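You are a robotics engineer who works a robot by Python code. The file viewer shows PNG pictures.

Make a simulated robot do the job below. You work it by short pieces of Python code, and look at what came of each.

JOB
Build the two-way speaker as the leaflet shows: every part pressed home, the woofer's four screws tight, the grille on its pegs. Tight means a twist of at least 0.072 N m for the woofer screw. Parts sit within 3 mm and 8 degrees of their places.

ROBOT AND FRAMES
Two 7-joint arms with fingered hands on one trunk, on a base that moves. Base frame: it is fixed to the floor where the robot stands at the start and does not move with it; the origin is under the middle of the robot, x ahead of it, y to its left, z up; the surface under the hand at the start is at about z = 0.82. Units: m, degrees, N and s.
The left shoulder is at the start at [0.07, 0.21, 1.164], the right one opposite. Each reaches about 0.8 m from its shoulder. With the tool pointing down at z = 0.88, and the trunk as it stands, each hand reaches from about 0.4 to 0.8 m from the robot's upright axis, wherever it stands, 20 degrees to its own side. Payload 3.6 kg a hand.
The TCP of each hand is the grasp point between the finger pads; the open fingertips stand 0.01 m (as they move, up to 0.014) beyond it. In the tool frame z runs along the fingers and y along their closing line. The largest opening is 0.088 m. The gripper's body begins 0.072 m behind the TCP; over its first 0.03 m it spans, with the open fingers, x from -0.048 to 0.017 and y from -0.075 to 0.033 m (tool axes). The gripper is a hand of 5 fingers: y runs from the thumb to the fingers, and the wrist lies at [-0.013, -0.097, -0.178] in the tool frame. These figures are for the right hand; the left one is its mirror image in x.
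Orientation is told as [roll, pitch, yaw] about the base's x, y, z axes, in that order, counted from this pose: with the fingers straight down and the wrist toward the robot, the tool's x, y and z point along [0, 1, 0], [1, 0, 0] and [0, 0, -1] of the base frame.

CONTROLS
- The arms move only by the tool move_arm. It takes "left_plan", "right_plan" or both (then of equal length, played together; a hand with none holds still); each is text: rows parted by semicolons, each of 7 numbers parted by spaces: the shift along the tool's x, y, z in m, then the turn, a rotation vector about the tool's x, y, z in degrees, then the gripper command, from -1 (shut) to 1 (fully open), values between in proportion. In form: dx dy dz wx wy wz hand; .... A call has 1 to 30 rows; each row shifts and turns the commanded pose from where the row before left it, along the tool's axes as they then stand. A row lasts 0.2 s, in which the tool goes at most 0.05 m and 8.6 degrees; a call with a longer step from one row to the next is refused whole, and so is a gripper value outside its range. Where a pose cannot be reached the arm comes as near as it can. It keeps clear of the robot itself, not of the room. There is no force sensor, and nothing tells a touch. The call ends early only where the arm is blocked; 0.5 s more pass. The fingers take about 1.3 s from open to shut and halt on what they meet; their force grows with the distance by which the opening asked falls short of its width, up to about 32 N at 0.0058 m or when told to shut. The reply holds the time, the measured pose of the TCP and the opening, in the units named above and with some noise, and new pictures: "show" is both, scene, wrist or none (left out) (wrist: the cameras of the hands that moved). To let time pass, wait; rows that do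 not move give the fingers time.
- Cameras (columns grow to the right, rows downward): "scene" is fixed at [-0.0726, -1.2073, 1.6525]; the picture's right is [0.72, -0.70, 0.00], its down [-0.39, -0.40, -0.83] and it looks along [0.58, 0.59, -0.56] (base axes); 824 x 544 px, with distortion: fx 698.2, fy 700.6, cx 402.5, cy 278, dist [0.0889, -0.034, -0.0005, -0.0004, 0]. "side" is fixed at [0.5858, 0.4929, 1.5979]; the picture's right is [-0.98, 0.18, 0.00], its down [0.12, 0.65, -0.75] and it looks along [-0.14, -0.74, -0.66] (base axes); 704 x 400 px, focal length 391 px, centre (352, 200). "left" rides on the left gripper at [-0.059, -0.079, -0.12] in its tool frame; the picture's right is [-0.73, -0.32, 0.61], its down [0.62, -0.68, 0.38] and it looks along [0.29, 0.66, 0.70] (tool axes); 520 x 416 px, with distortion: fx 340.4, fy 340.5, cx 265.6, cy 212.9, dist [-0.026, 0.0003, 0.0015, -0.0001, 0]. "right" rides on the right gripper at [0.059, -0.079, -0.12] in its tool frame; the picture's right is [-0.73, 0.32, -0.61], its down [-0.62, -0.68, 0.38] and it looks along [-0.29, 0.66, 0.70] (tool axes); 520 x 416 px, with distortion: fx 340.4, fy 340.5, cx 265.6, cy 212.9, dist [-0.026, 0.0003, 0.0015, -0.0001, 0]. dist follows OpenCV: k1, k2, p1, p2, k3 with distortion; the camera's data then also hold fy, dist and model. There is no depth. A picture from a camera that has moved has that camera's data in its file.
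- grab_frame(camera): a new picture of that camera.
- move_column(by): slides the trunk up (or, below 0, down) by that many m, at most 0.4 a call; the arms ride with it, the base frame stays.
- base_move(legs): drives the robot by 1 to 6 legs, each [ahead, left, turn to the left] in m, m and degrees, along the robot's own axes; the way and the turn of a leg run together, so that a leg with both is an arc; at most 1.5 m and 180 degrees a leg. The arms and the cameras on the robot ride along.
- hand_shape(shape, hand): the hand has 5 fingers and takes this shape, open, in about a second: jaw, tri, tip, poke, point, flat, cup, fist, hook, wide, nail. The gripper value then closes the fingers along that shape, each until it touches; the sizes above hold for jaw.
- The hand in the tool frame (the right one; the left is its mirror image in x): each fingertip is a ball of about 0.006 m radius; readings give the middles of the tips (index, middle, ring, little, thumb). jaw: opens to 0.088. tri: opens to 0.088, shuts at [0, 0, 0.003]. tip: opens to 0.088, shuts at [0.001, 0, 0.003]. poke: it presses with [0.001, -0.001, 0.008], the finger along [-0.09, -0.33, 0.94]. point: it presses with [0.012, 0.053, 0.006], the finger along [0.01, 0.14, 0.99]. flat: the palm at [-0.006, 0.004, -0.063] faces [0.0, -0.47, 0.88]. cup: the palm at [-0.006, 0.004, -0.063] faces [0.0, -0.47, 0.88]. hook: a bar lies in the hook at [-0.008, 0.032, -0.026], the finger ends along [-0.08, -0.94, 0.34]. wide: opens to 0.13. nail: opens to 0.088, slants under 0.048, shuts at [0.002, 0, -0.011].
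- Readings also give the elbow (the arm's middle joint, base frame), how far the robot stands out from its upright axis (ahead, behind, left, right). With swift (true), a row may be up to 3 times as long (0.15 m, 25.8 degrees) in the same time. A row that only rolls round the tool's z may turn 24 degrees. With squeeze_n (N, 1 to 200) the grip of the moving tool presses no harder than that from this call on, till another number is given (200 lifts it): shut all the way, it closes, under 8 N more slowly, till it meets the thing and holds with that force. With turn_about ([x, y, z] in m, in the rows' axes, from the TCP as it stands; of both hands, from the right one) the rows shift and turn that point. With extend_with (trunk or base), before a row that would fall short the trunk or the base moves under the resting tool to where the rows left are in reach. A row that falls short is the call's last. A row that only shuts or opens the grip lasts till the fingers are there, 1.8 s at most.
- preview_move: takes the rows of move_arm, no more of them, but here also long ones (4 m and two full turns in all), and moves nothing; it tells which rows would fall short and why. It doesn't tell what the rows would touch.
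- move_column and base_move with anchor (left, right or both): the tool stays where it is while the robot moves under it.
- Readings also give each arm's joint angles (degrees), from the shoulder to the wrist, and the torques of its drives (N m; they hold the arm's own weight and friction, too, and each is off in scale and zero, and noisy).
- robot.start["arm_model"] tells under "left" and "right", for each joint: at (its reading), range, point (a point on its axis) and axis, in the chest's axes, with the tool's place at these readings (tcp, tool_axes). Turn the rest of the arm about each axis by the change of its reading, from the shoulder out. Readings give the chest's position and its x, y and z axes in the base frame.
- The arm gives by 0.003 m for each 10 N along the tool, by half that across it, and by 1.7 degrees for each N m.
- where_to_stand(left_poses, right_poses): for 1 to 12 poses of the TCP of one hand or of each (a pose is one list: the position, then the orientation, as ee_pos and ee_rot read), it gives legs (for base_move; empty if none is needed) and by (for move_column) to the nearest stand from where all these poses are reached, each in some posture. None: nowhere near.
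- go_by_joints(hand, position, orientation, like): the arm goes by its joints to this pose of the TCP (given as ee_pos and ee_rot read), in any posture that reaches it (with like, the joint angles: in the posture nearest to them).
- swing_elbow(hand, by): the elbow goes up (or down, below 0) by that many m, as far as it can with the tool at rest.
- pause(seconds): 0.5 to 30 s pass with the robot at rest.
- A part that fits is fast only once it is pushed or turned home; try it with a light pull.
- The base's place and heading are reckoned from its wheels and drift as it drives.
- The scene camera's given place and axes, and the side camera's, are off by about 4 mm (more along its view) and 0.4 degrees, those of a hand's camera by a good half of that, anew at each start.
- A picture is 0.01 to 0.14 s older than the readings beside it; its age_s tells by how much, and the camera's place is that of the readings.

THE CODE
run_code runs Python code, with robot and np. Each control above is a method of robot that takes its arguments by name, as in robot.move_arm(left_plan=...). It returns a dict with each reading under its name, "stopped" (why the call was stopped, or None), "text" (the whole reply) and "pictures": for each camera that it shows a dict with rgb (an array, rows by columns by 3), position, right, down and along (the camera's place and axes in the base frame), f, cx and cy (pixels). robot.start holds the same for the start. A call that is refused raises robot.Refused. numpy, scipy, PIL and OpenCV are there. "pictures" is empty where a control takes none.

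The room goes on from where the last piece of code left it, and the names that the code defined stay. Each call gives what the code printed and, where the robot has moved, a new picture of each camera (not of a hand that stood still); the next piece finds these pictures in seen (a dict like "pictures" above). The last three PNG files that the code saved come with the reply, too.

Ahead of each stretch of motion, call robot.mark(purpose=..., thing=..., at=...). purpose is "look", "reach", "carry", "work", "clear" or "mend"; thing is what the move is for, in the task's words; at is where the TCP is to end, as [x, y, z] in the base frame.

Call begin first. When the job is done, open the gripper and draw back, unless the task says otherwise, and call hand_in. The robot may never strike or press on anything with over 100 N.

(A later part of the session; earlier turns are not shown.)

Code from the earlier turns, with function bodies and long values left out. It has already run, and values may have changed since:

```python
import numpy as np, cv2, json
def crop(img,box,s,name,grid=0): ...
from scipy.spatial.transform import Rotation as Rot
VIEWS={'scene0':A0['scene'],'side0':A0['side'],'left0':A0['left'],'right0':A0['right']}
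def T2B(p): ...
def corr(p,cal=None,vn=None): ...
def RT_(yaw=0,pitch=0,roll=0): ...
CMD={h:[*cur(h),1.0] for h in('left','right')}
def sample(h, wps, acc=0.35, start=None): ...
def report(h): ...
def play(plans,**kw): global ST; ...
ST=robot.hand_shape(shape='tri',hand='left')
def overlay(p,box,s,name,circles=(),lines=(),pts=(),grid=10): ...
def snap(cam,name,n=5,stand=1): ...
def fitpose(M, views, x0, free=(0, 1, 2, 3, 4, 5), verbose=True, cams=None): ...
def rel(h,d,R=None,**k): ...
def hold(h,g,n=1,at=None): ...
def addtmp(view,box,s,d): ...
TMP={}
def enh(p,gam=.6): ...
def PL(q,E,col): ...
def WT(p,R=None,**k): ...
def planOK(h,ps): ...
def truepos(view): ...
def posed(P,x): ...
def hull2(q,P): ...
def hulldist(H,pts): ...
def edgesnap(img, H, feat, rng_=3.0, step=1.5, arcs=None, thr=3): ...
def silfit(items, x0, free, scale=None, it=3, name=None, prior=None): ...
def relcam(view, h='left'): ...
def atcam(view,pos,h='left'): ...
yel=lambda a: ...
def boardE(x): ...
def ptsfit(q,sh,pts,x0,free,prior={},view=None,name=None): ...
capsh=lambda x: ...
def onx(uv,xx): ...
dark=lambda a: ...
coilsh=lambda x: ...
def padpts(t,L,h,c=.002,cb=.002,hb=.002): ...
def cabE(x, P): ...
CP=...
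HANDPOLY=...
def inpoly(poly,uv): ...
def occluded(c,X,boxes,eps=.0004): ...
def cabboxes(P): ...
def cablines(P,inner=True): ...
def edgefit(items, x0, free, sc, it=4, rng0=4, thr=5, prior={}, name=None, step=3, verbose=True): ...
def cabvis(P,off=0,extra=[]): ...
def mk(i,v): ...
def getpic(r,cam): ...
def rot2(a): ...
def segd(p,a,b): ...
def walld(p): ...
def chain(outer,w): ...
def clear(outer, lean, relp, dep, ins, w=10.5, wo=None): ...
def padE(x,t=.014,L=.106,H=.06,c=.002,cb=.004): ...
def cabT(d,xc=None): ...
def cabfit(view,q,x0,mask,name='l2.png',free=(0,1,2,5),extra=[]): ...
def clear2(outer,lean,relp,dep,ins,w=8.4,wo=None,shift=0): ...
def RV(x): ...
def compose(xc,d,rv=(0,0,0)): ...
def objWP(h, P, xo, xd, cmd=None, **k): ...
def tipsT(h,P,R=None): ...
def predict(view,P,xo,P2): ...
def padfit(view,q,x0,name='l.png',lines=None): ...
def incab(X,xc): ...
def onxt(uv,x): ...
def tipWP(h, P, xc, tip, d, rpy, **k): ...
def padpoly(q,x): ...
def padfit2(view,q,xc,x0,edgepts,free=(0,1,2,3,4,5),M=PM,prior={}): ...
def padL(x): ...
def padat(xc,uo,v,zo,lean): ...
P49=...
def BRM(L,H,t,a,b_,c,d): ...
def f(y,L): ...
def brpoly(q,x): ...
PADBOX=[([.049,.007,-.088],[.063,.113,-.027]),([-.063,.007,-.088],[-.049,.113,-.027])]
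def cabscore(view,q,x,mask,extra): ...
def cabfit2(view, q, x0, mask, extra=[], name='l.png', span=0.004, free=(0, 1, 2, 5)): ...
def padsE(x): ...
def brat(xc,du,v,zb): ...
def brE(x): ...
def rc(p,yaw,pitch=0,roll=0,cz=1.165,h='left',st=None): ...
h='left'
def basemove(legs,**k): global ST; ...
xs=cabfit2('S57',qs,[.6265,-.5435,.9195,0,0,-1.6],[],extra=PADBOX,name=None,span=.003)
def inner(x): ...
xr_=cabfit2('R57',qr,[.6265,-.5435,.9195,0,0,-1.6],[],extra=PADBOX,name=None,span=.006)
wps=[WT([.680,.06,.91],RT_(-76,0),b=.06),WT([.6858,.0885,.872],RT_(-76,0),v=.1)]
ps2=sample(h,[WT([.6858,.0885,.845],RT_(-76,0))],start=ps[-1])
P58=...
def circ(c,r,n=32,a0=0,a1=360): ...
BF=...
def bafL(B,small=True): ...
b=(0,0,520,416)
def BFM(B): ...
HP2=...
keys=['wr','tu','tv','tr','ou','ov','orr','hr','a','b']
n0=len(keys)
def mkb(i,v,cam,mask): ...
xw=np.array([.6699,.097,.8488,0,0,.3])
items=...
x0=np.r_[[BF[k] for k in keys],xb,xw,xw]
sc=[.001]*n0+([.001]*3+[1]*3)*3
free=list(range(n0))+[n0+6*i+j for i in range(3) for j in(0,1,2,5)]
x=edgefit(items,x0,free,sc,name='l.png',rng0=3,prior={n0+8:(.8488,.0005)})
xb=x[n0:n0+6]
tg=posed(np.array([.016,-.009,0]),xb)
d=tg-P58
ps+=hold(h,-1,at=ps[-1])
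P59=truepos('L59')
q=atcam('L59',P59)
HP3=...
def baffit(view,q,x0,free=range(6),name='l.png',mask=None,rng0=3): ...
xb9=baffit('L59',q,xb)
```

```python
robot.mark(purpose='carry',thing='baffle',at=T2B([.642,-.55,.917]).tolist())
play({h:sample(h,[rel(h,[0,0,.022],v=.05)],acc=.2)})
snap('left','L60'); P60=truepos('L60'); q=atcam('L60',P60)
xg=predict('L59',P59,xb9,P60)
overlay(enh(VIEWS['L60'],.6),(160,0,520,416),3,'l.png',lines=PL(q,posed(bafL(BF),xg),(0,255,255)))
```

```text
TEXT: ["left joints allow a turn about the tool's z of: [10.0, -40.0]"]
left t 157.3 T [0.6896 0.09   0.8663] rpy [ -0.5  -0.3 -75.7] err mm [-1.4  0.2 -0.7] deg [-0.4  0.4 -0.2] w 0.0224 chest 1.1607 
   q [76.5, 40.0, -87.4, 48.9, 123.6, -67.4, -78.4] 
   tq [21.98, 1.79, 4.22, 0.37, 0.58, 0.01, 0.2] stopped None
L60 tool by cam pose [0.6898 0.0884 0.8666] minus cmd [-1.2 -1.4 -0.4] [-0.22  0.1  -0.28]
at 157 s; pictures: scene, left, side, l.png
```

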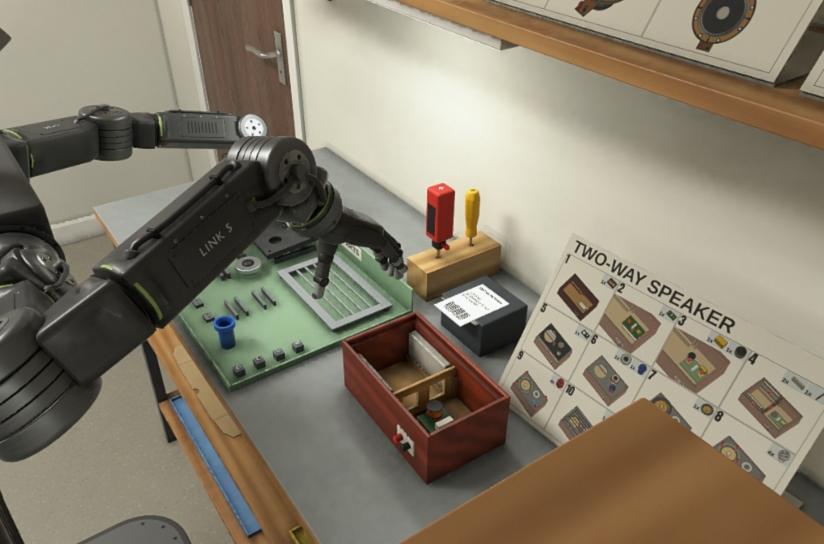

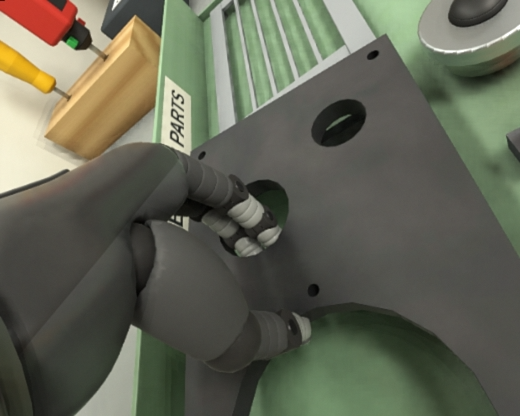

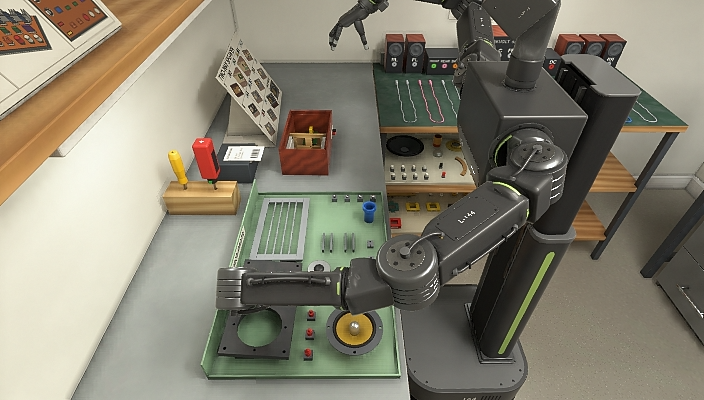

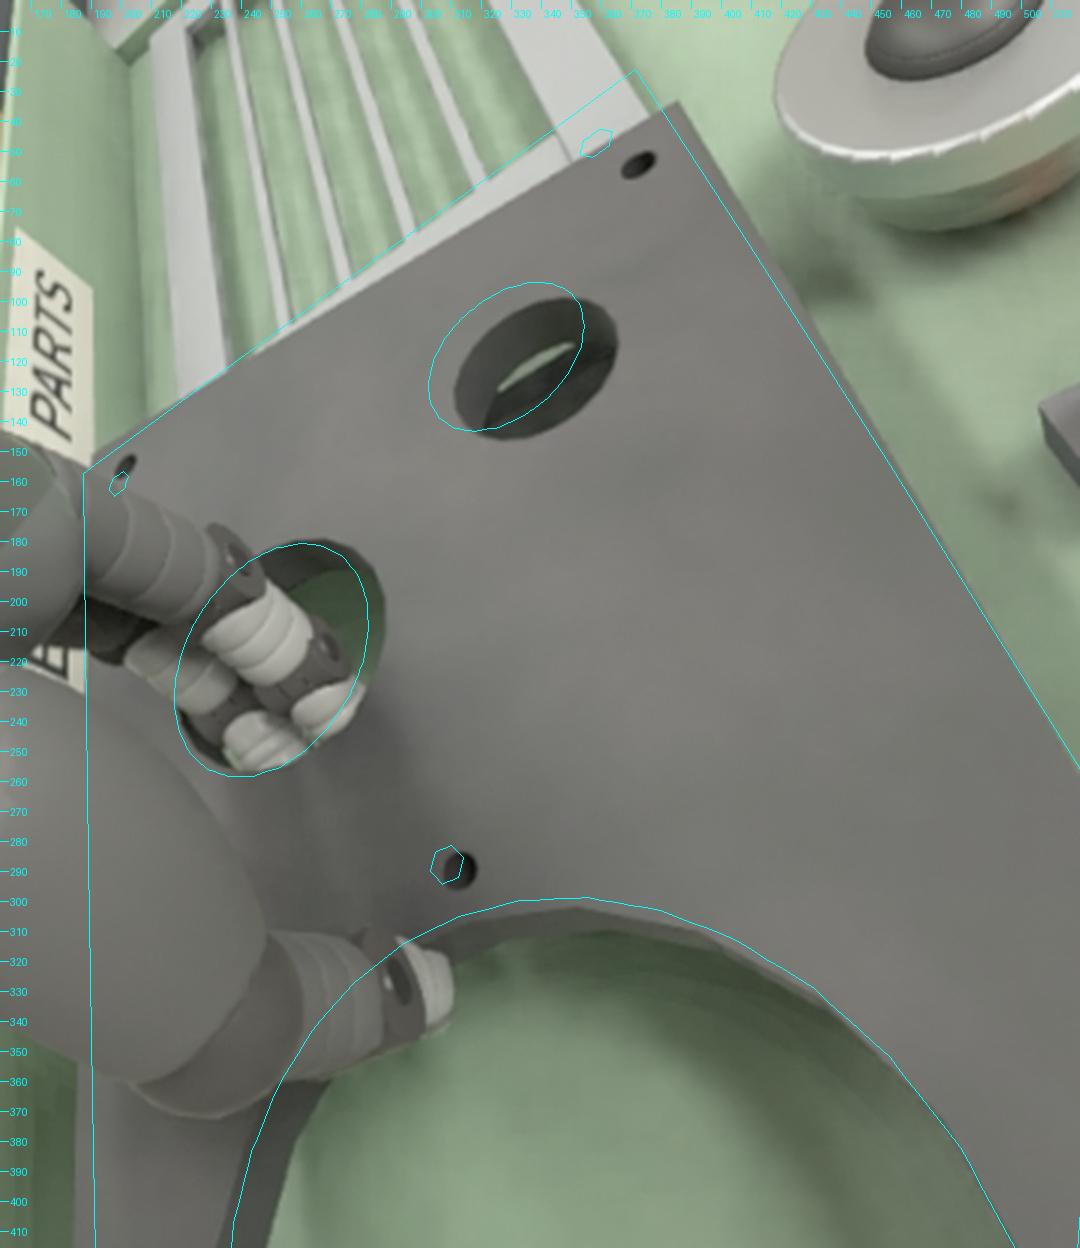

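```python
b=(160,0,520,416); TMP['L60']={}
addtmp('L60',b,3,{'c_mm':(678,101),'p_mm':(639,165),'port':(536,368),'s_my':(460,870),'p_pm':(126,466)})
xb0=fitpose(BFM(BF),['L60'],xg,cams=[q])
xb0=baffit('L60',q,xb0)
print(ST['left_fingertips'],VIEWS['L59']['tips'])
print(np.round(incab(tipsT(h,P60),xb0)*1000,1)[[0,1,4]])
for n in('c_mm','c_pm','c_mp','c_pp'): print(n,posed(np.array(BFM(BF)[n]),xb0))
crop(enh(VIEWS['L60'],.5),(190,160,340,380),6,'l2.png',10)
```

```text
['L60'] pose [0.6719 0.0981 0.8675] [ 0.84 -5.01 -1.03] rms 0.5 sd [0.48 0.43 0.99 0.45 0.29 0.22] [('c_mm', [0.9, -0.8])]
edgefit [672.27  97.84 866.99   0.77  -4.72  -1.  ] n 354 med 0.19 sd [0.08 0.21 0.21 0.12 0.17 0.08]
[[-0.0069, 0.0168, 0.0028], [0.0059, 0.0184, 0.0028], [0.0207, -0.0055, -0.0548], [0.0314, -0.005, -0.0595], [0.0005, -0.0225, 0.002]] [[-0.0064, 0.018, 0.0028], [0.009, 0.0199, 0.0031], [0.0209, -0.0057, -0.0477], [0.0307, -0.0063, -0.0539], [0.0005, -0.0225, 0.002]]
[[ 15.  -27.2  -4.1]
 [ 27.7 -25.4  -5.1]
 [ 11.6  12.6  -3.5]]
c_mm [ 0.6014 -0.0197  0.8596]
c_pm [ 0.7392 -0.0222  0.871 ]
c_mp [0.6054 0.2178 0.863 ]
c_pp [0.7432 0.2154 0.8743]
at 157 s; pictures: l.png, l2.png
```

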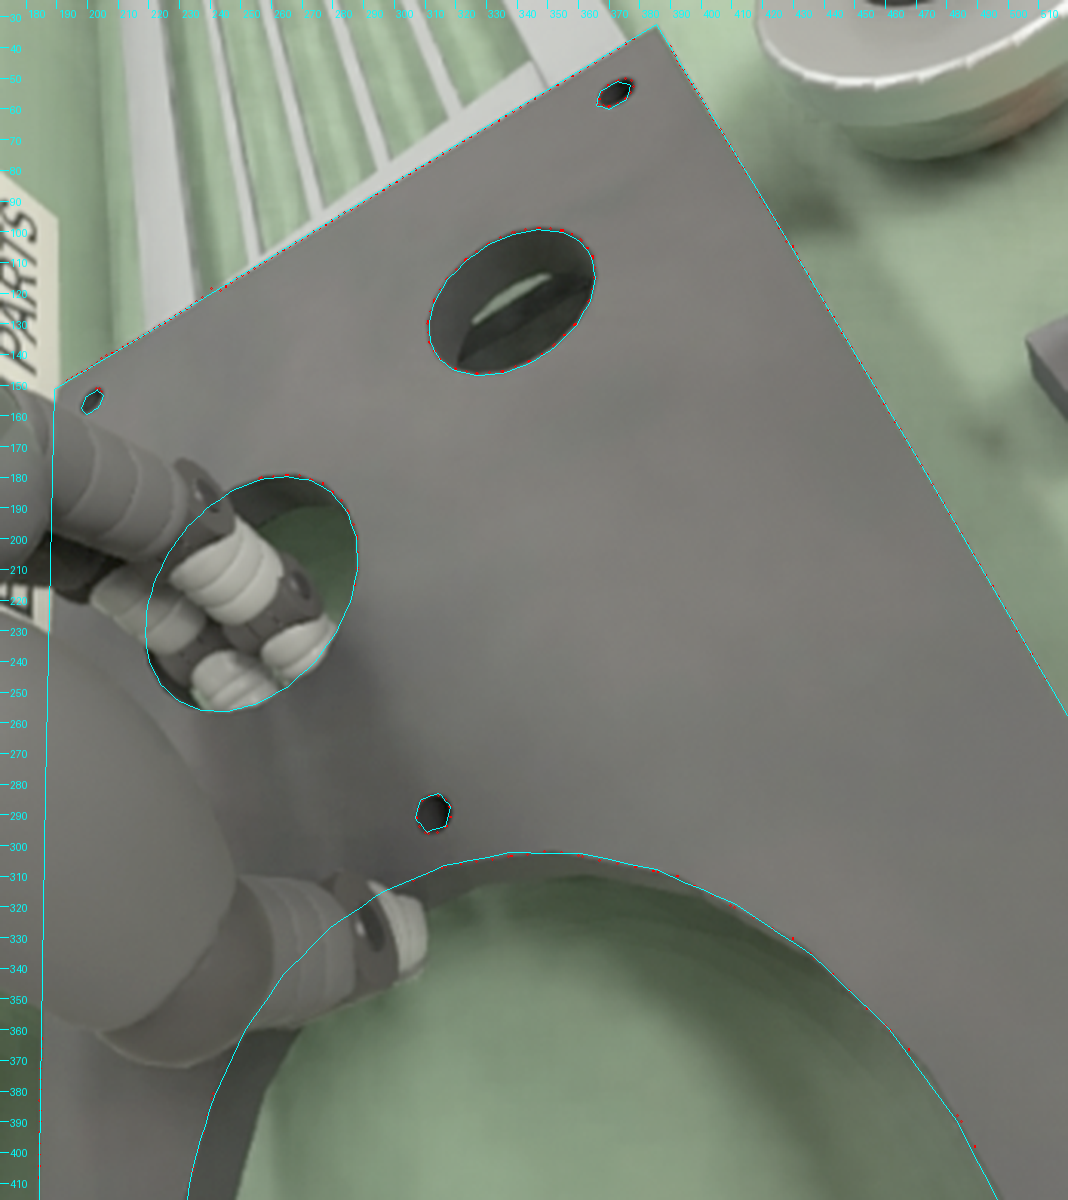

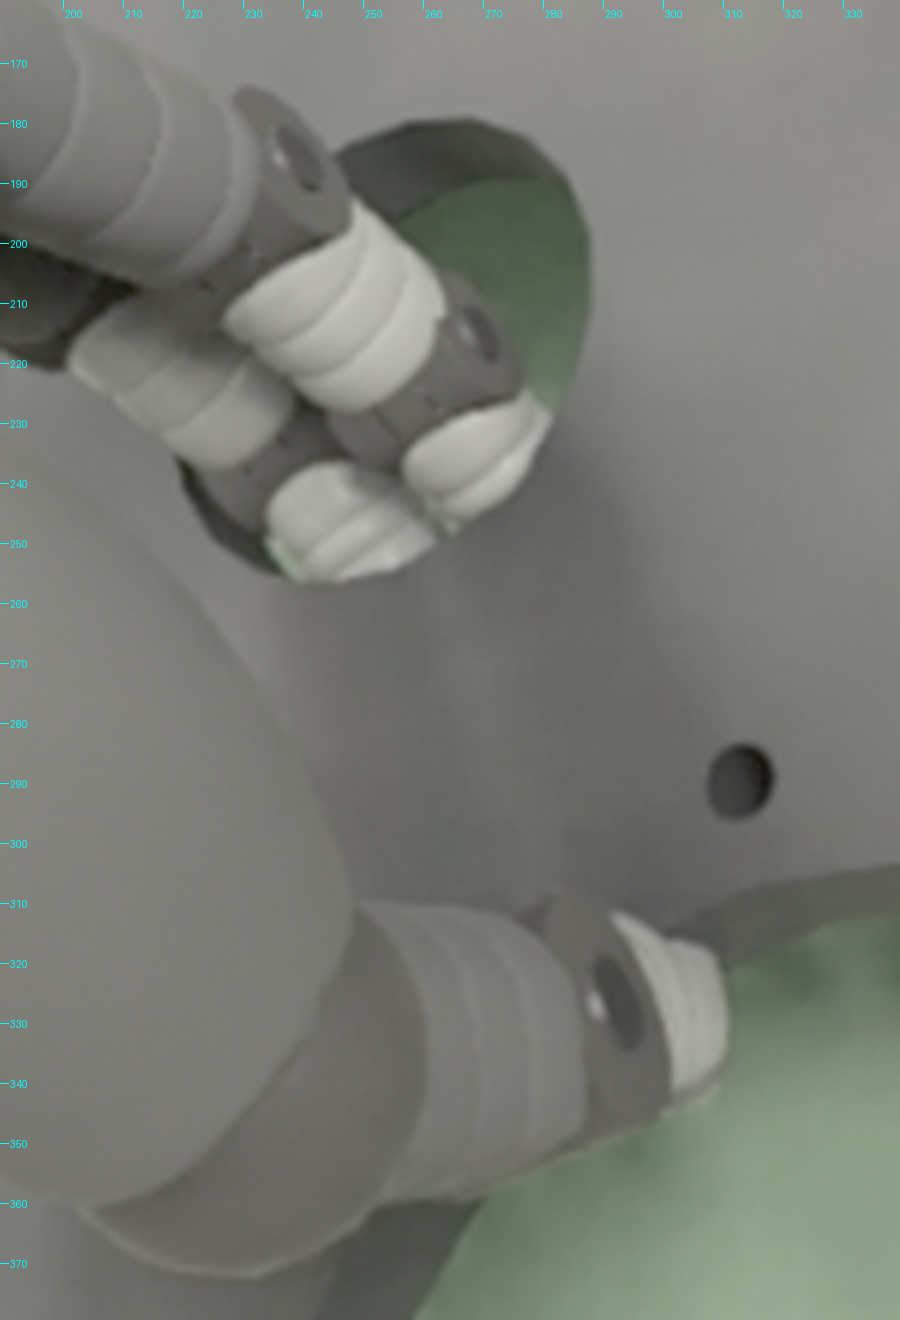

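```python
ST=robot.pause(seconds=2); report(h)
snap('left','L61'); q=atcam('L61',P60)
xb1=baffit('L61',q,xb0,name=None)
print(np.round(incab(tipsT(h,P60),xb1)*1000,1)[[0,1,4]])
```

```text
left t 159.3 T [0.6895 0.0898 0.8667] rpy [ -0.4  -0.3 -75.8] err mm [-1.5  0.  -0.3] deg [-0.4  0.3 -0.3] w 0.0225 chest 1.1607 
   q [76.6, 40.0, -87.4, 49.0, 123.5, -67.4, -78.4] 
   tq [21.42, 1.57, 4.19, 0.24, 0.62, 0.05, 0.14] stopped None
L61 tool by cam pose [0.6896 0.0884 0.8669] minus cmd [-1.3 -1.4 -0.1] [-0.22  0.1  -0.3 ]
edgefit [671.22  97.01 866.7    0.96  -5.1    0.89] n 354 med 0.19 sd [0.09 0.21 0.2  0.12 0.18 0.08]
[[ 14.3 -28.5  -4.8]
 [ 27.9 -25.5  -5. ]
 [ 13.   12.1  -4.5]]
at 159 s; pictures: scene, side
```

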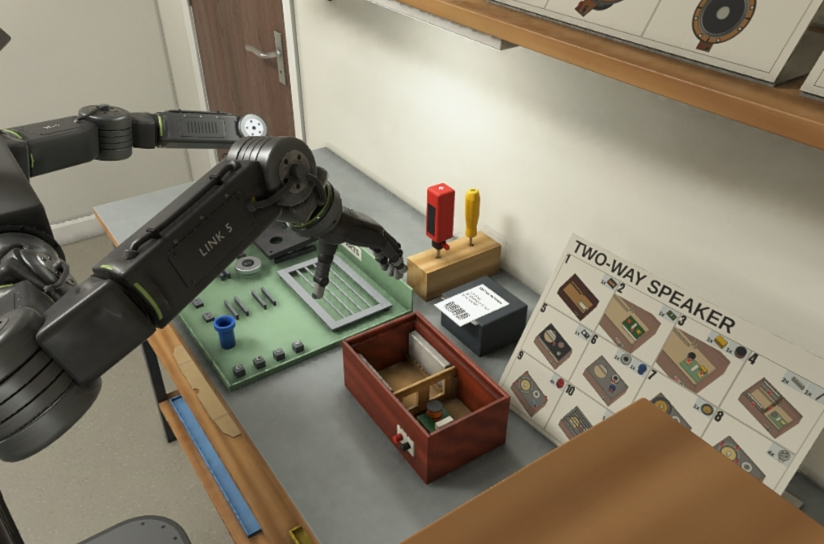

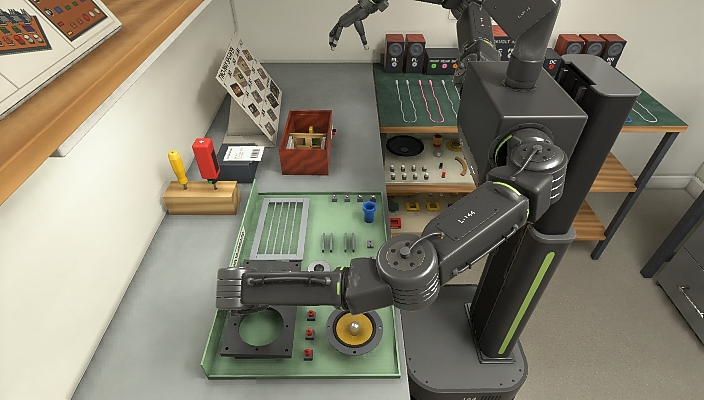

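```python
xd=np.array([.6262,-.541+.24,.966,0,.5,-1.5])
w=objWP(h,P60,xb1,xd,v=.18)
ps=sample(h,[rel(h,[-.004,-.01,.05],v=.12,b=.03),dict(w,p=CMD[h][0]*.6+w['p']*.4+[0,0,.06],b=.08),w],acc=.25)
print(len(ps),planOK(h,ps))
if planOK(h,ps):
    play({h:ps})
    cmdb={k:[v[0].copy(),v[1].copy()] for k,v in CMD.items()}
    basemove([[0,-.24,0]])
    snap('left','L62'); P62=truepos('L62'); q=atcam('L62',P62)
    snap('scene','S62'); snap('side','D62')
    xg=predict('L61',P60,xb1,P62)
    overlay(enh(VIEWS['L62'],.6),(160,0,520,416),3,'l.png',lines=PL(q,posed(bafL(BF),xg),(0,255,255)))
```

```text
17 True
TEXT: ["left joints allow a turn about the tool's z of: [20.0, -100.0]"]
left t 164.1 T [ 0.6443 -0.3079  0.965 ] rpy [ -5.7   0.4 -78.1] err mm [-1.2  1.1  0.3] deg [-0.   0.  -0.2] w 0.0226 chest 1.1625 
   q [90.3, 2.0, -95.1, 55.5, 116.2, -55.6, -31.2] 
   tq [22.99, 0.25, 4.88, -0.26, 0.45, 0.53, 0.16] stopped None
base [ 0.0751 -0.1887] -9.6 -> [ 0.0722 -0.4241] -9.3 None
left t 166.5 T [ 0.6456 -0.5496  0.9648] rpy [ -5.7   0.4 -78. ] err mm [ 2.3 -8.3  0.1] deg [-0.   0.  -0.4] w 0.0225 chest 1.1646 
   q [90.2, 1.8, -95.0, 55.4, 116.2, -55.6, -31.1] 
   tq [22.94, 0.57, 4.86, -0.19, 0.41, 0.65, 0.17] stopped None
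right t 166.5 T [ 0.4888 -0.8289  1.1674] rpy [0.2 0.1 0.7] err mm [ 5.8 -8.4  0.1] deg [ 0.1  0.  -0.1] w 0.0878 chest 1.1646 
   q [32.6, 110.9, -9.0, 116.8, 103.5, -68.9, 23.5] 
   tq [3.49, 9.08, 5.65, -1.85, -0.14, 0.47, 0.08] stopped None
L62 tool by cam pose [ 0.6446 -0.5504  0.966 ] minus cmd [ 1.3 -9.   1.4] [-0.04  0.01 -0.28]
at 166 s; pictures: scene, right, left, side, l.png
```

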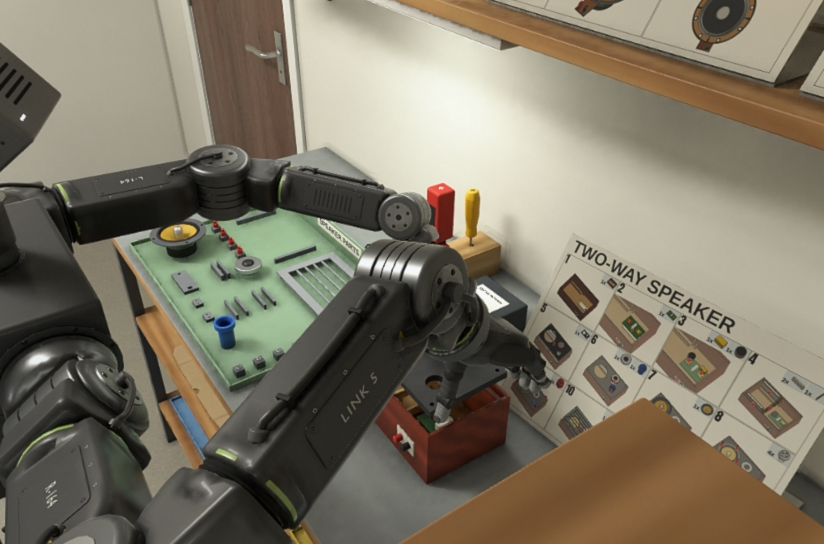

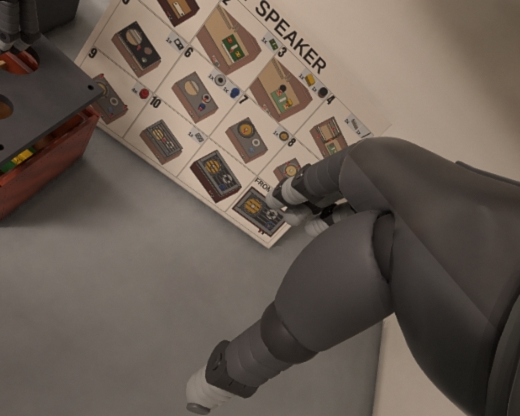

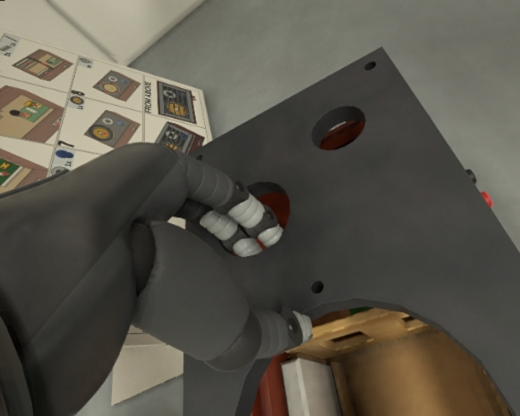

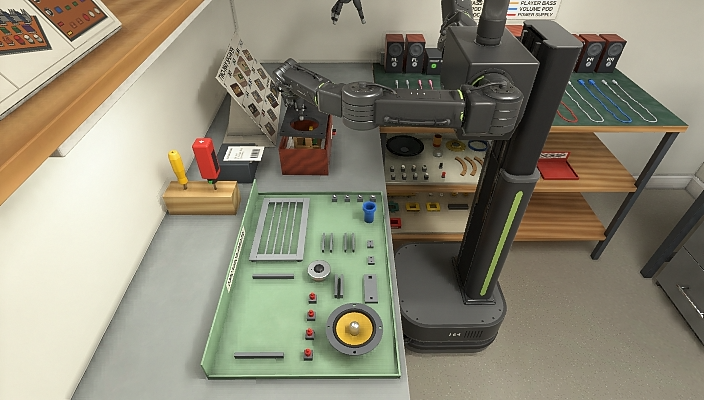

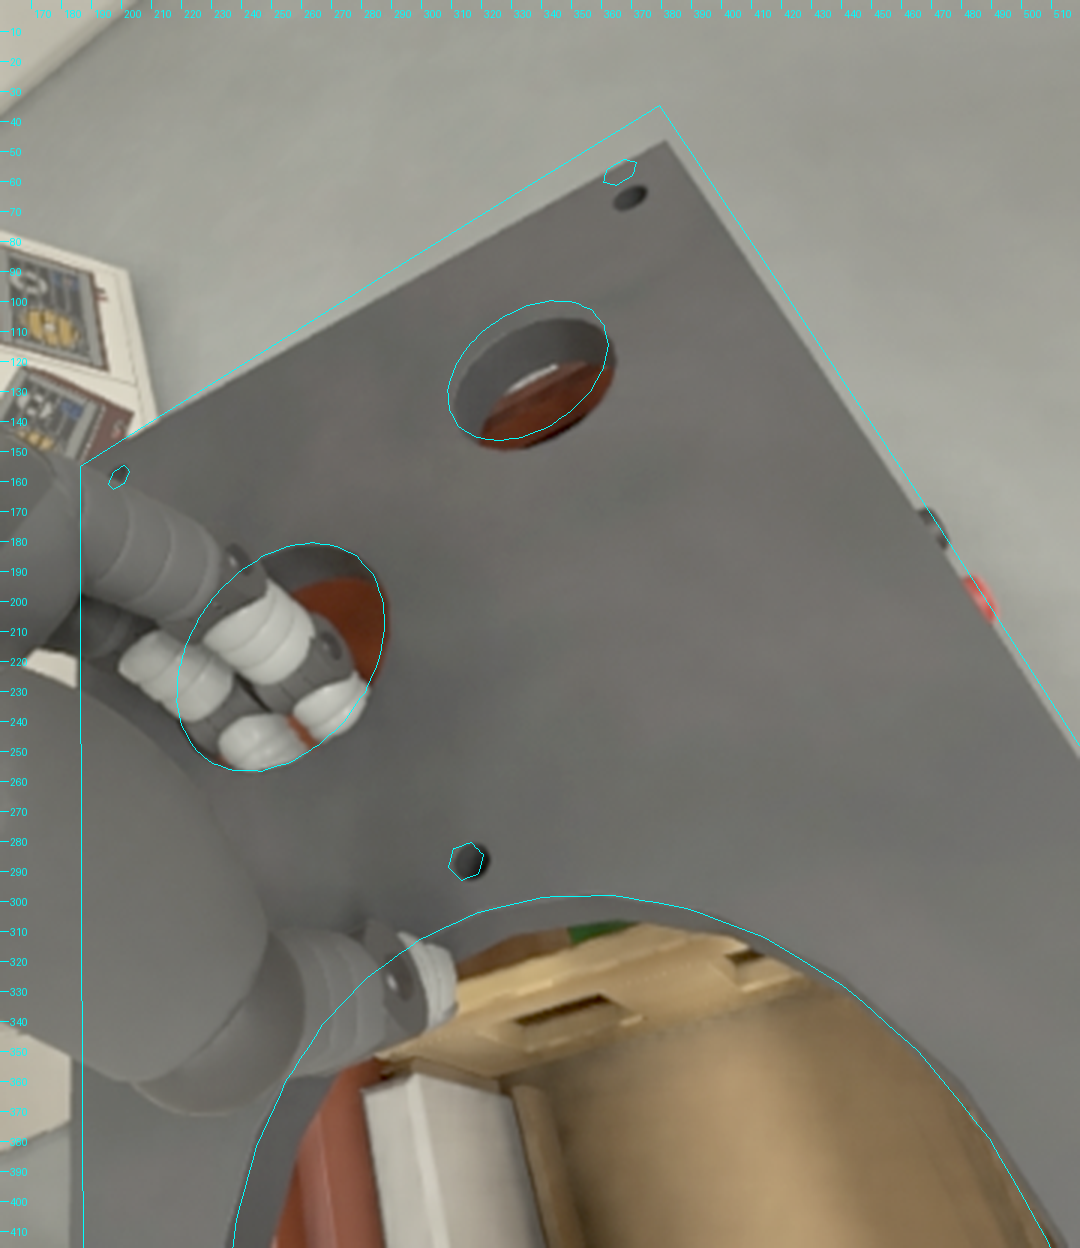

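```python
Rz=Rot.from_euler('z',-.2,degrees=True).as_matrix()
CMD['left'][0]+=T2B([.0032,-.0095,0]); CMD['left'][1]=Rz@CMD['left'][1]; CMD['right'][0]+=T2B([.0036,-.0085,0]); CMD['right'][1]=Rz@CMD['right'][1]
VIEWS['L62']['cmd']=[CMD['left'][0].copy(),CMD['left'][1].copy()]; q=atcam('L62',P62)
snap('right','R62')
b=(160,0,520,416); TMP['L62']={}
addtmp('L62',b,3,{'c_mm':(667,140),'p_mm':(630,198),'port':(535,384),'s_my':(471,862),'p_pm':(119,474)})
xb2=fitpose(BFM(BF),['L62'],xg,cams=[q]); xb2=baffit('L62',q,xb2,name=None)
print(np.round(incab(tipsT(h,P62),xb2)*1000,1)[[0,1,4]],P62)
# cabinet size
def cabO(P):
    E=cablines(P)[:12]; a,b_=P['a'],P['b']; Hh=P['H']
    c=[[a,b_],[-a,b_],[-a,-b_],[a,-b_]]
    for i in range(4): E+=[np.array([c[i]+[0],c[i]+[-Hh]],float),np.array([c[i]+[-Hh],c[(i+1)%4]+[-Hh]],float)]
    return np.array(E)
def cabvis2(P,off):
    def vis(x,X,c):
        xx=x[off:off+6]; R=RV(xx); Pp=dict(P)
        return ~occluded((c-xx[:3])@R,(X-xx[:3])@R,cabboxes(Pp)+PADBOX+[([-.063,-.008,-.088],[.063,0,-.024])],eps=.0015)
    return vis
CP['H']=.0995
keys=['a','b','H','w1','w','dl']; n0=len(keys)
vv=[('S57',corr(VIEWS['S57']),[],xs),('R57',corr(VIEWS['R57']),[],xr_),('L57',atcam('L57',truepos('L57')),[HP2,[(150,130),(230,160),(285,220),(250,260),(150,260)]],np.array([.628,-.541,.919,0,0,-1.5]))]
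x57=cabfit2('L57',vv[2][1],vv[2][3],vv[2][2],extra=PADBOX,name=None,span=.005); vv[2]=vv[2][:3]+(x57,)
def mkc(i,v,cam,mask):
    def lines(x):
        P=dict(CP); P.update(zip(keys,x[:n0])); return posed(cabO(P),x[n0+6*i:n0+6*i+6])
    return dict(view=v,cam=cam,lines=lines,vis=cabvis2(CP,n0+6*i),mask=mask,ds=.003)
items=[mkc(i,*v[:3]) for i,v in enumerate(vv)]
x0=np.r_[[CP[k] for k in keys],*[v[3] for v in vv]]
x=edgefit(items[1:2]+items[:1]+items[2:],x0,list(range(n0))+[n0+6*i+j for i in range(3) for j in(0,1,2,5)],[.001]*n0+([.001]*3+[1]*3)*3,name='l.png',rng0=2.5,prior={n0+2:(.92,.0003),n0+8:(.9195,.0005)})
```

```text
R62 tool by cam pose [ 0.4904 -0.828   1.1672] minus cmd [ 3.8  0.9 -0.1] [0.05 0.03 0.01]
['L62'] pose [ 0.6273 -0.5423  0.9647] [ 0.39 -2.98 -1.48] rms 0.46 sd [0.38 0.46 1.05 0.46 0.27 0.19] [('c_mm', [0.7, -0.9])]
edgefit [ 626.76 -541.89  965.93    1.03   -3.04   -0.94] n 350 med 0.14 sd [0.09 0.22 0.2  0.11 0.18 0.08]
[[ 14.1 -28.3  -3.8]
 [ 29.5 -26.4  -4.5]
 [ 14.   12.6  -3.1]] [ 0.6449 -0.5508  0.9656]
edgefit [ 628.63 -542.35  917.7    -1.37] n 973 med 0.26 sd [0.15 0.4  0.26 0.11]
edgefit [  74.99  125.13   99.43    6.17   11.81   12.63  626.29 -539.85  920.03   -1.44  629.25 -540.7   919.29   -1.53  627.79 -540.07  919.16   -1.74] n 2323 med 0.21 sd [0.14 0.26 0.39 0.15 0.21 0.34 0.34 0.52 0.46 0.1  0.4  0.15 0.69 0.09 0.22 0.64 0.41 0.11]
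at 166 s; pictures: l.png
```

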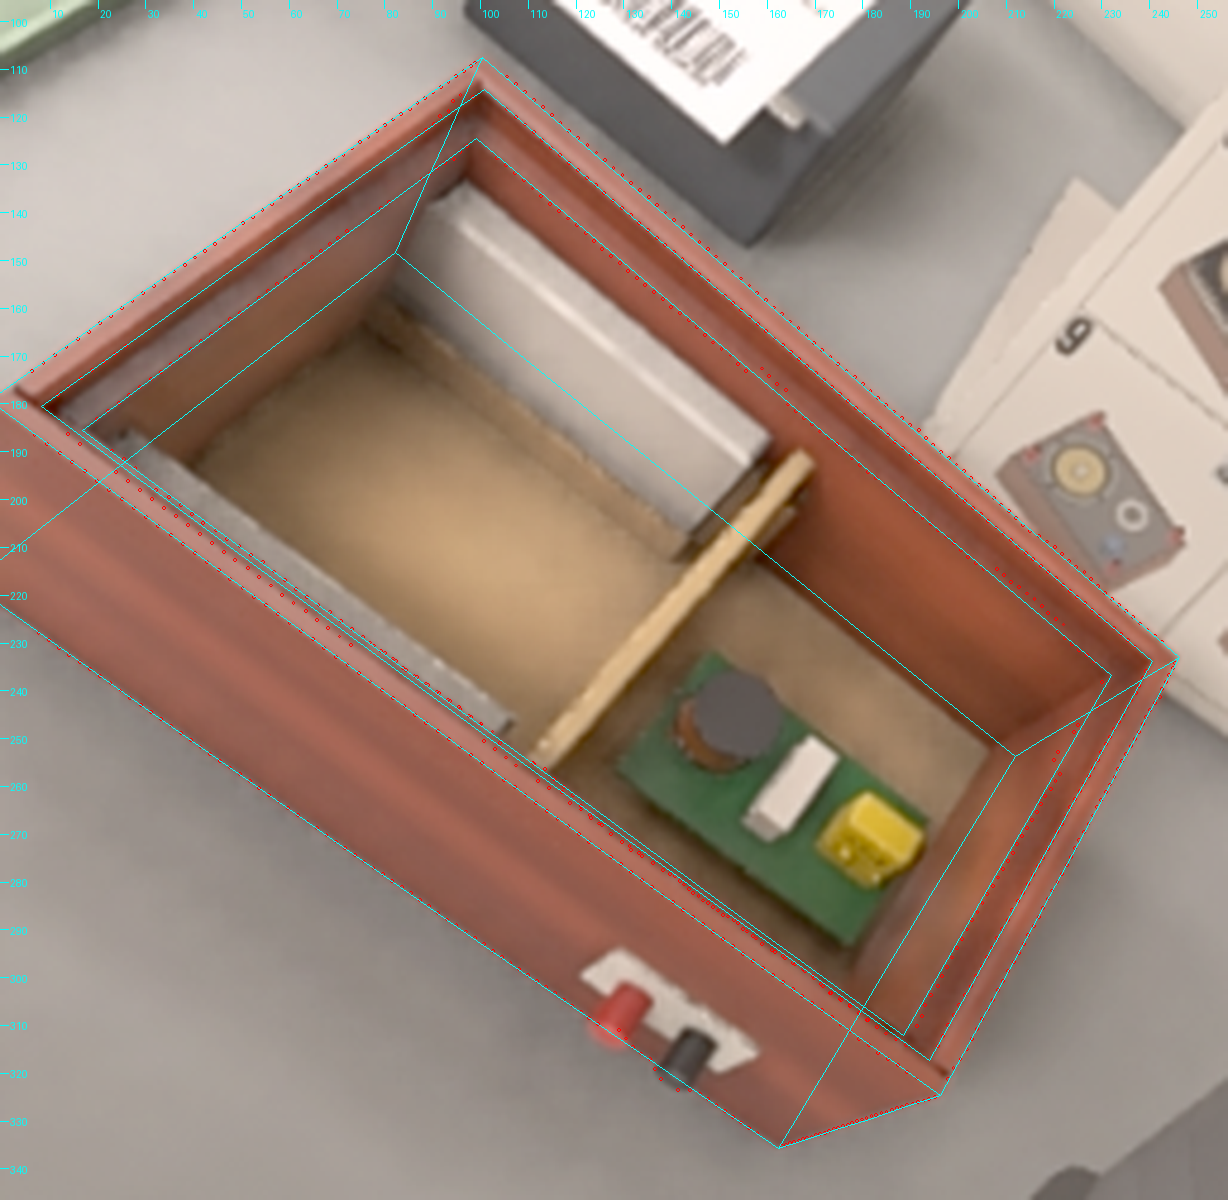

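```python
CP.update(a=.075,b=.125,H=.1,w1=.006,w=.012,dl=.012)
def bafO(x):
    a,b_=.0685,.1185; c=[[a,b_],[-a,b_],[-a,-b_],[a,-b_]]; E=[]
    for i in range(4): E+=[np.array([c[i]+[0],c[(i+1)%4]+[0]],float),np.array([c[i]+[-.012],c[(i+1)%4]+[-.012]],float),np.array([c[i]+[0],c[i]+[-.012]],float)]
    return posed(np.array(E+list(bafL(BF)[4:])),x)
XC=np.array([.6262,-.540,.92,0,0,-1.48])
qs=corr(VIEWS['S62']); qd=corr(VIEWS['D62']); qr=corr(VIEWS['R62'])
overlay(enh(VIEWS['S62'],.5),(370,340,520,490),8,'s.png',lines=PL(qs,bafO(xb2),(0,255,255))+PL(qs,posed(cabO(CP),XC),(255,255,0)))
overlay(enh(VIEWS['D62'],.6),(265,90,355,185),12,'d.png',lines=PL(qd,bafO(xb2),(0,255,255))+PL(qd,posed(cabO(CP),XC),(255,255,0)))
overlay(enh(VIEWS['R62'],.45),(0,0,130,240),5,'r.png',lines=PL(qr,bafO(xb2),(0,255,255))+PL(qr,posed(cabO(CP),XC),(255,255,0)))
```

```text
at 166 s; pictures: s.png, d.png, r.png
```

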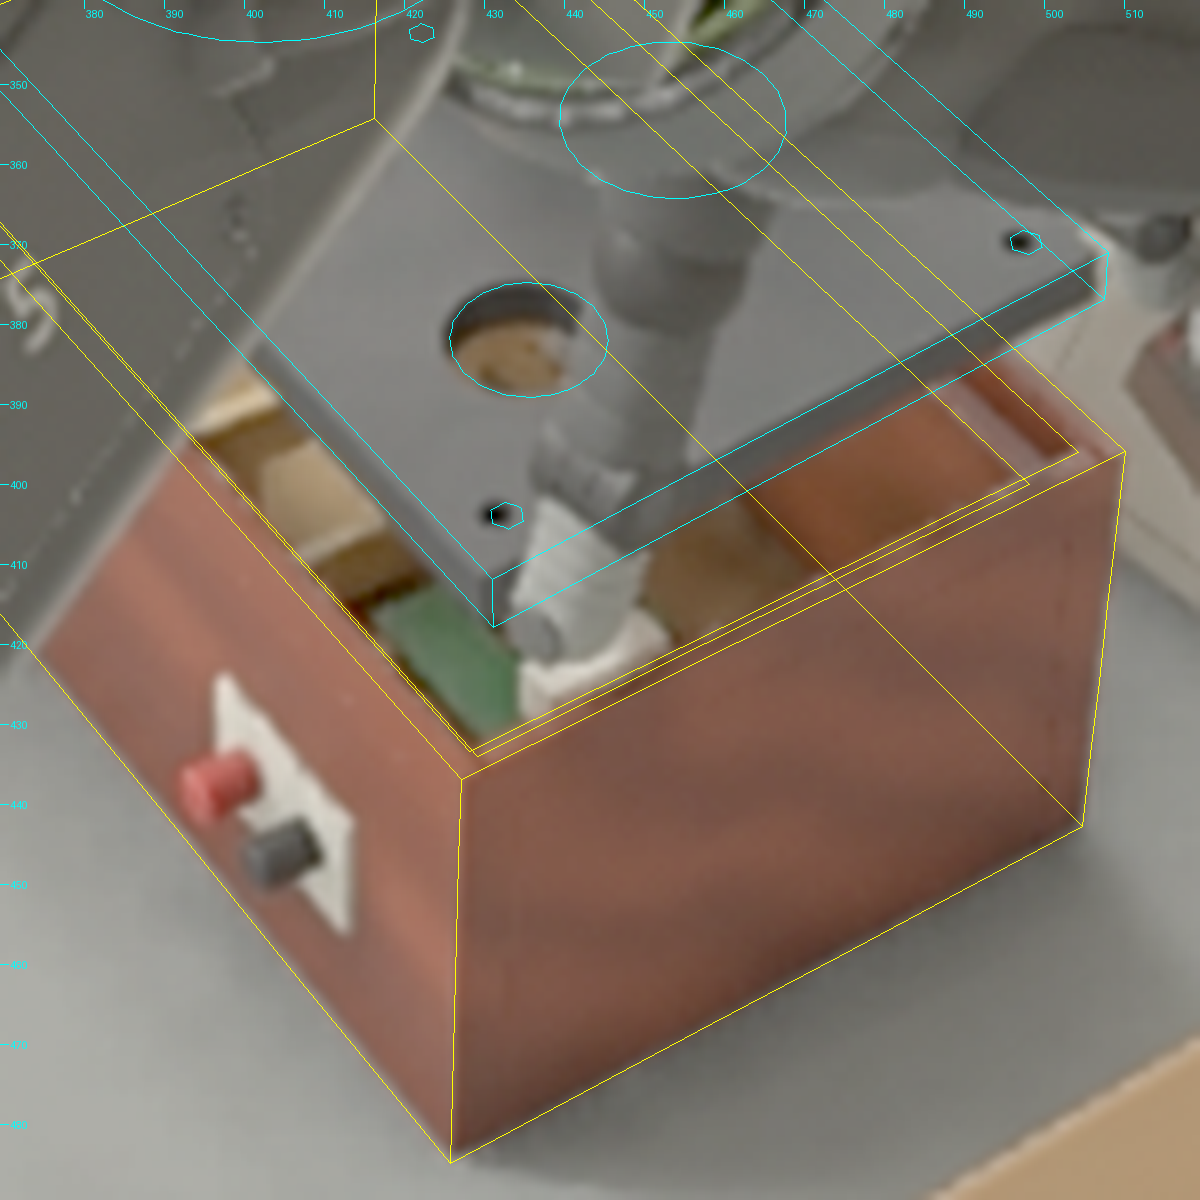

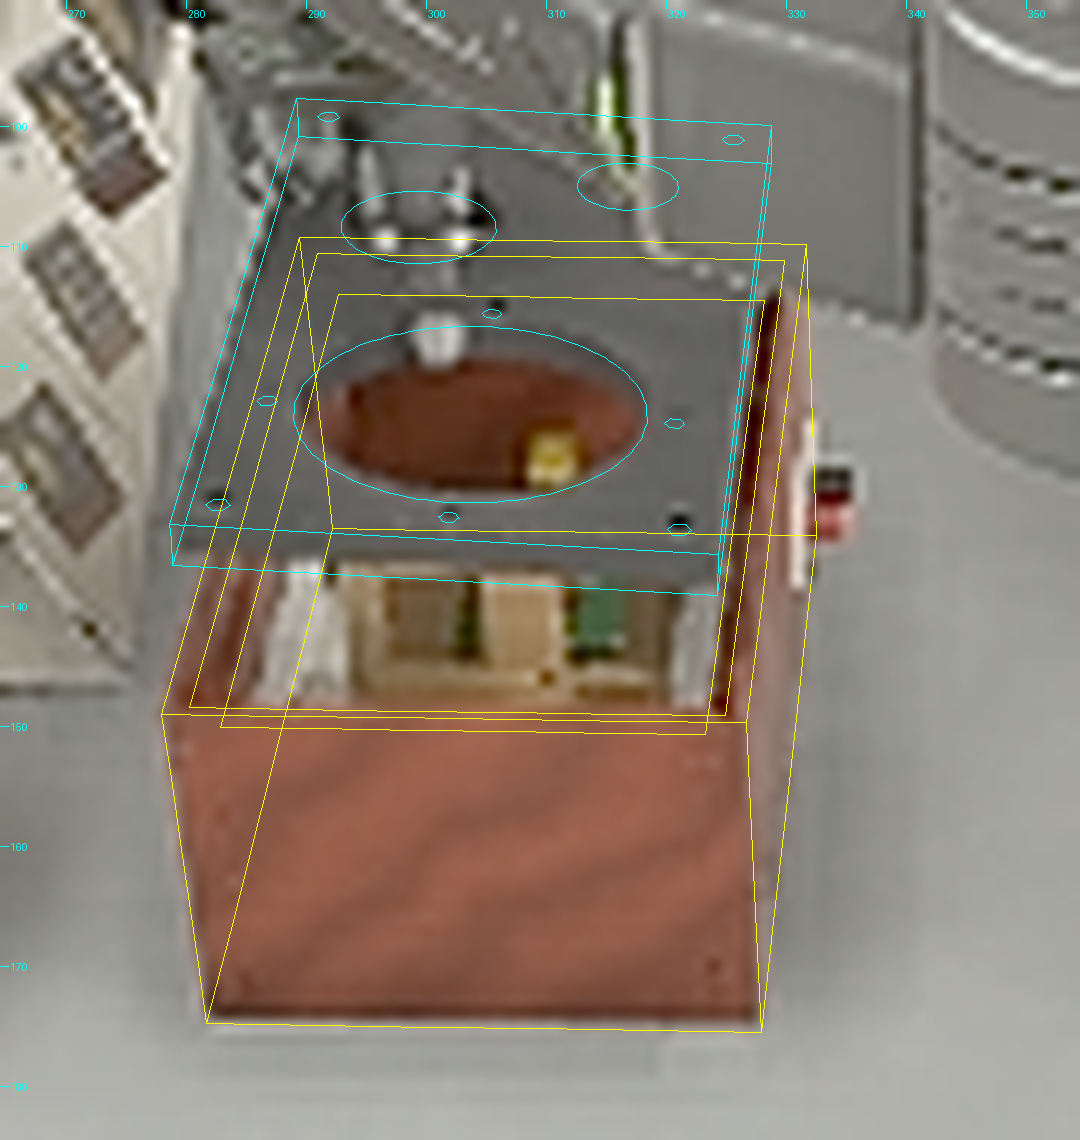

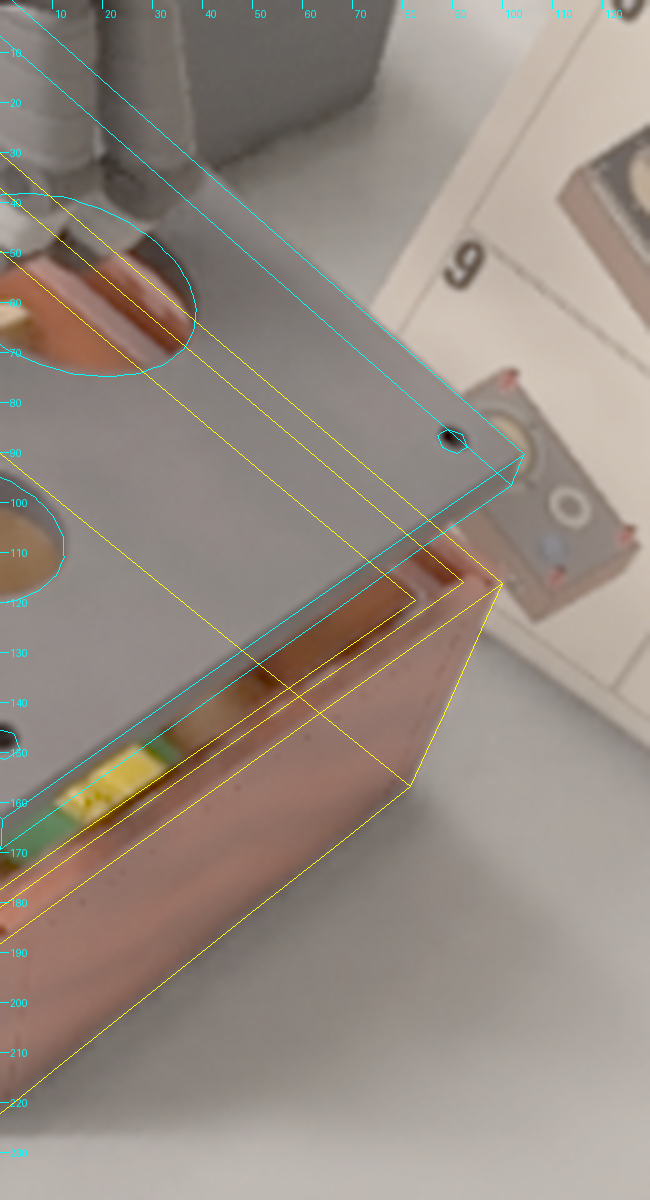

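```python
def bafLoc():
    a,b_=.0685,.1185; c=[[a,b_],[-a,b_],[-a,-b_],[a,-b_]]; E=[]
    for i in range(4): E+=[np.array([c[i]+[0],c[(i+1)%4]+[0]],float),np.array([c[i]+[-.012],c[(i+1)%4]+[-.012]],float),np.array([c[i]+[0],c[i]+[-.012]],float)]
    return np.array(E+list(bafL(BF)[4:]))
BL=bafLoc(); CL=cabO(CP)
def jointfit(views,xb,xc,hand=None,name='l.png',first=0):
    # x: baffle 6, cabinet 6, then 3 per view
    def mkj(i,v,cam,mask):
        def lines(x): 
            o=x[12+3*i:15+3*i]; return np.concatenate([posed(BL,x[:6]),posed(CL,x[6:12])])+o
        def vis(x,X,c):
            X=X-x[12+3*i:15+3*i]; ok=np.ones(len(X),bool)
            for xx,bx,e in((x[:6],[([-.0685,-.1185,-.012],[.0685,.1185,0])],.0006),(x[6:12],cabboxes(CP)+PADBOX,.0015)):
                R=RV(xx); ok&=~occluded((c-xx[:3])@R,(X-xx[:3])@R,bx,eps=e)
            return ok
        return dict(view=v,cam=cam,lines=lines,vis=vis,mask=mask,ds=.002)
    items=[mkj(i,*v) for i,v in enumerate(views)]; n=len(views)
    x0=np.r_[xb,xc,np.zeros(3*n)]; pr={12+j:(0,.002) for j in range(3*n)}
    pr.update({3:(xb[3],.15),4:(xb[4],.2),5:(xb[5],.15),6:(xc[0],.0005),7:(xc[1],.0005),11:(xc[5],.15)})
    free=[0,1,2,3,4,5,6,7,11]+list(range(12,12+3*n))
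    x=edgefit(items[first:]+items[:first],x0,free,([.001]*3+[1]*3)*2+[.001]*(3*n),name=name,rng0=2.5,prior=pr,thr=6)
    print('baffle in cab',np.round(incab(x[:3],x[6:12])*1000,2),np.round(x[3:6]-x[9:12],2))
    return x
MS=[[(360,330),(428,335),(426,350),(440,360),(444,365),(443,378),(435,398),(432,418),(440,424),(450,415),(455,400),(462,378),(467,365),(490,365),(520,372),(520,300),(360,300)],[(330,280),(430,280),(426,345),(400,384),(374,422),(360,440),(330,440)]]
MD=[[(283,80),(345,80),(345,118),(318,112),(306,112),(304,121),(297,121),(294,112),(283,108)]]
MR=[[(-5,-5),(42,-5),(40,36),(22,54),(-5,56)]]
xj=jointfit([('S62',qs,MS),('D62',qd,MD),('R62',qr,MR)],xb2,XC)
xj2=jointfit([('S62',qs,MS),('D62',qd,MD)],xb2,XC,first=1,name='d.png')
xj3=jointfit([('D62',qd,MD),('R62',qr,MR)],xb2,XC,first=1,name='r.png')
```

```text
edgefit [ 624.95 -542.33  967.14    0.88   -3.24   -1.13  626.28 -539.95   -1.34    1.23    1.74   -1.78    0.35   -3.34   -0.44    4.71    1.97   -3.53] n 2669 med 0.21 sd [0.89 0.85 0.5  0.32 0.33 0.17 0.81 0.78 0.12 1.41 1.55 1.96 0.91 2.81 1.94 1.46 0.93 1.64]
baffle in cab [-1.27 -2.41 47.14] [ 0.88 -3.24  0.21]
edgefit [ 624.97 -541.89  966.87    1.07   -3.3    -0.95  626.26 -539.99   -1.35    1.22    1.71   -1.71    0.35   -2.69    0.1 ] n 2128 med 0.22 sd [0.86 0.98 0.52 0.26 0.4  0.16 0.78 0.75 0.14 1.43 1.57 2.05 0.88 2.66 1.82]
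baffle in cab [-1.25 -1.93 46.87] [ 1.07 -3.3   0.39]
edgefit [ 624.99 -542.42  967.07    0.88   -3.07   -1.11  626.24 -539.99   -1.34    0.35   -3.12   -0.3     4.31    1.84   -2.92] n 1878 med 0.2 sd [0.91 0.86 0.68 0.44 0.27 0.2  0.75 0.75 0.17 0.86 2.75 1.89 1.58 0.93 1.86]
baffle in cab [-1.19 -2.45 47.07] [ 0.88 -3.07  0.24]
at 166 s; pictures: l.png, d.png, r.png
```

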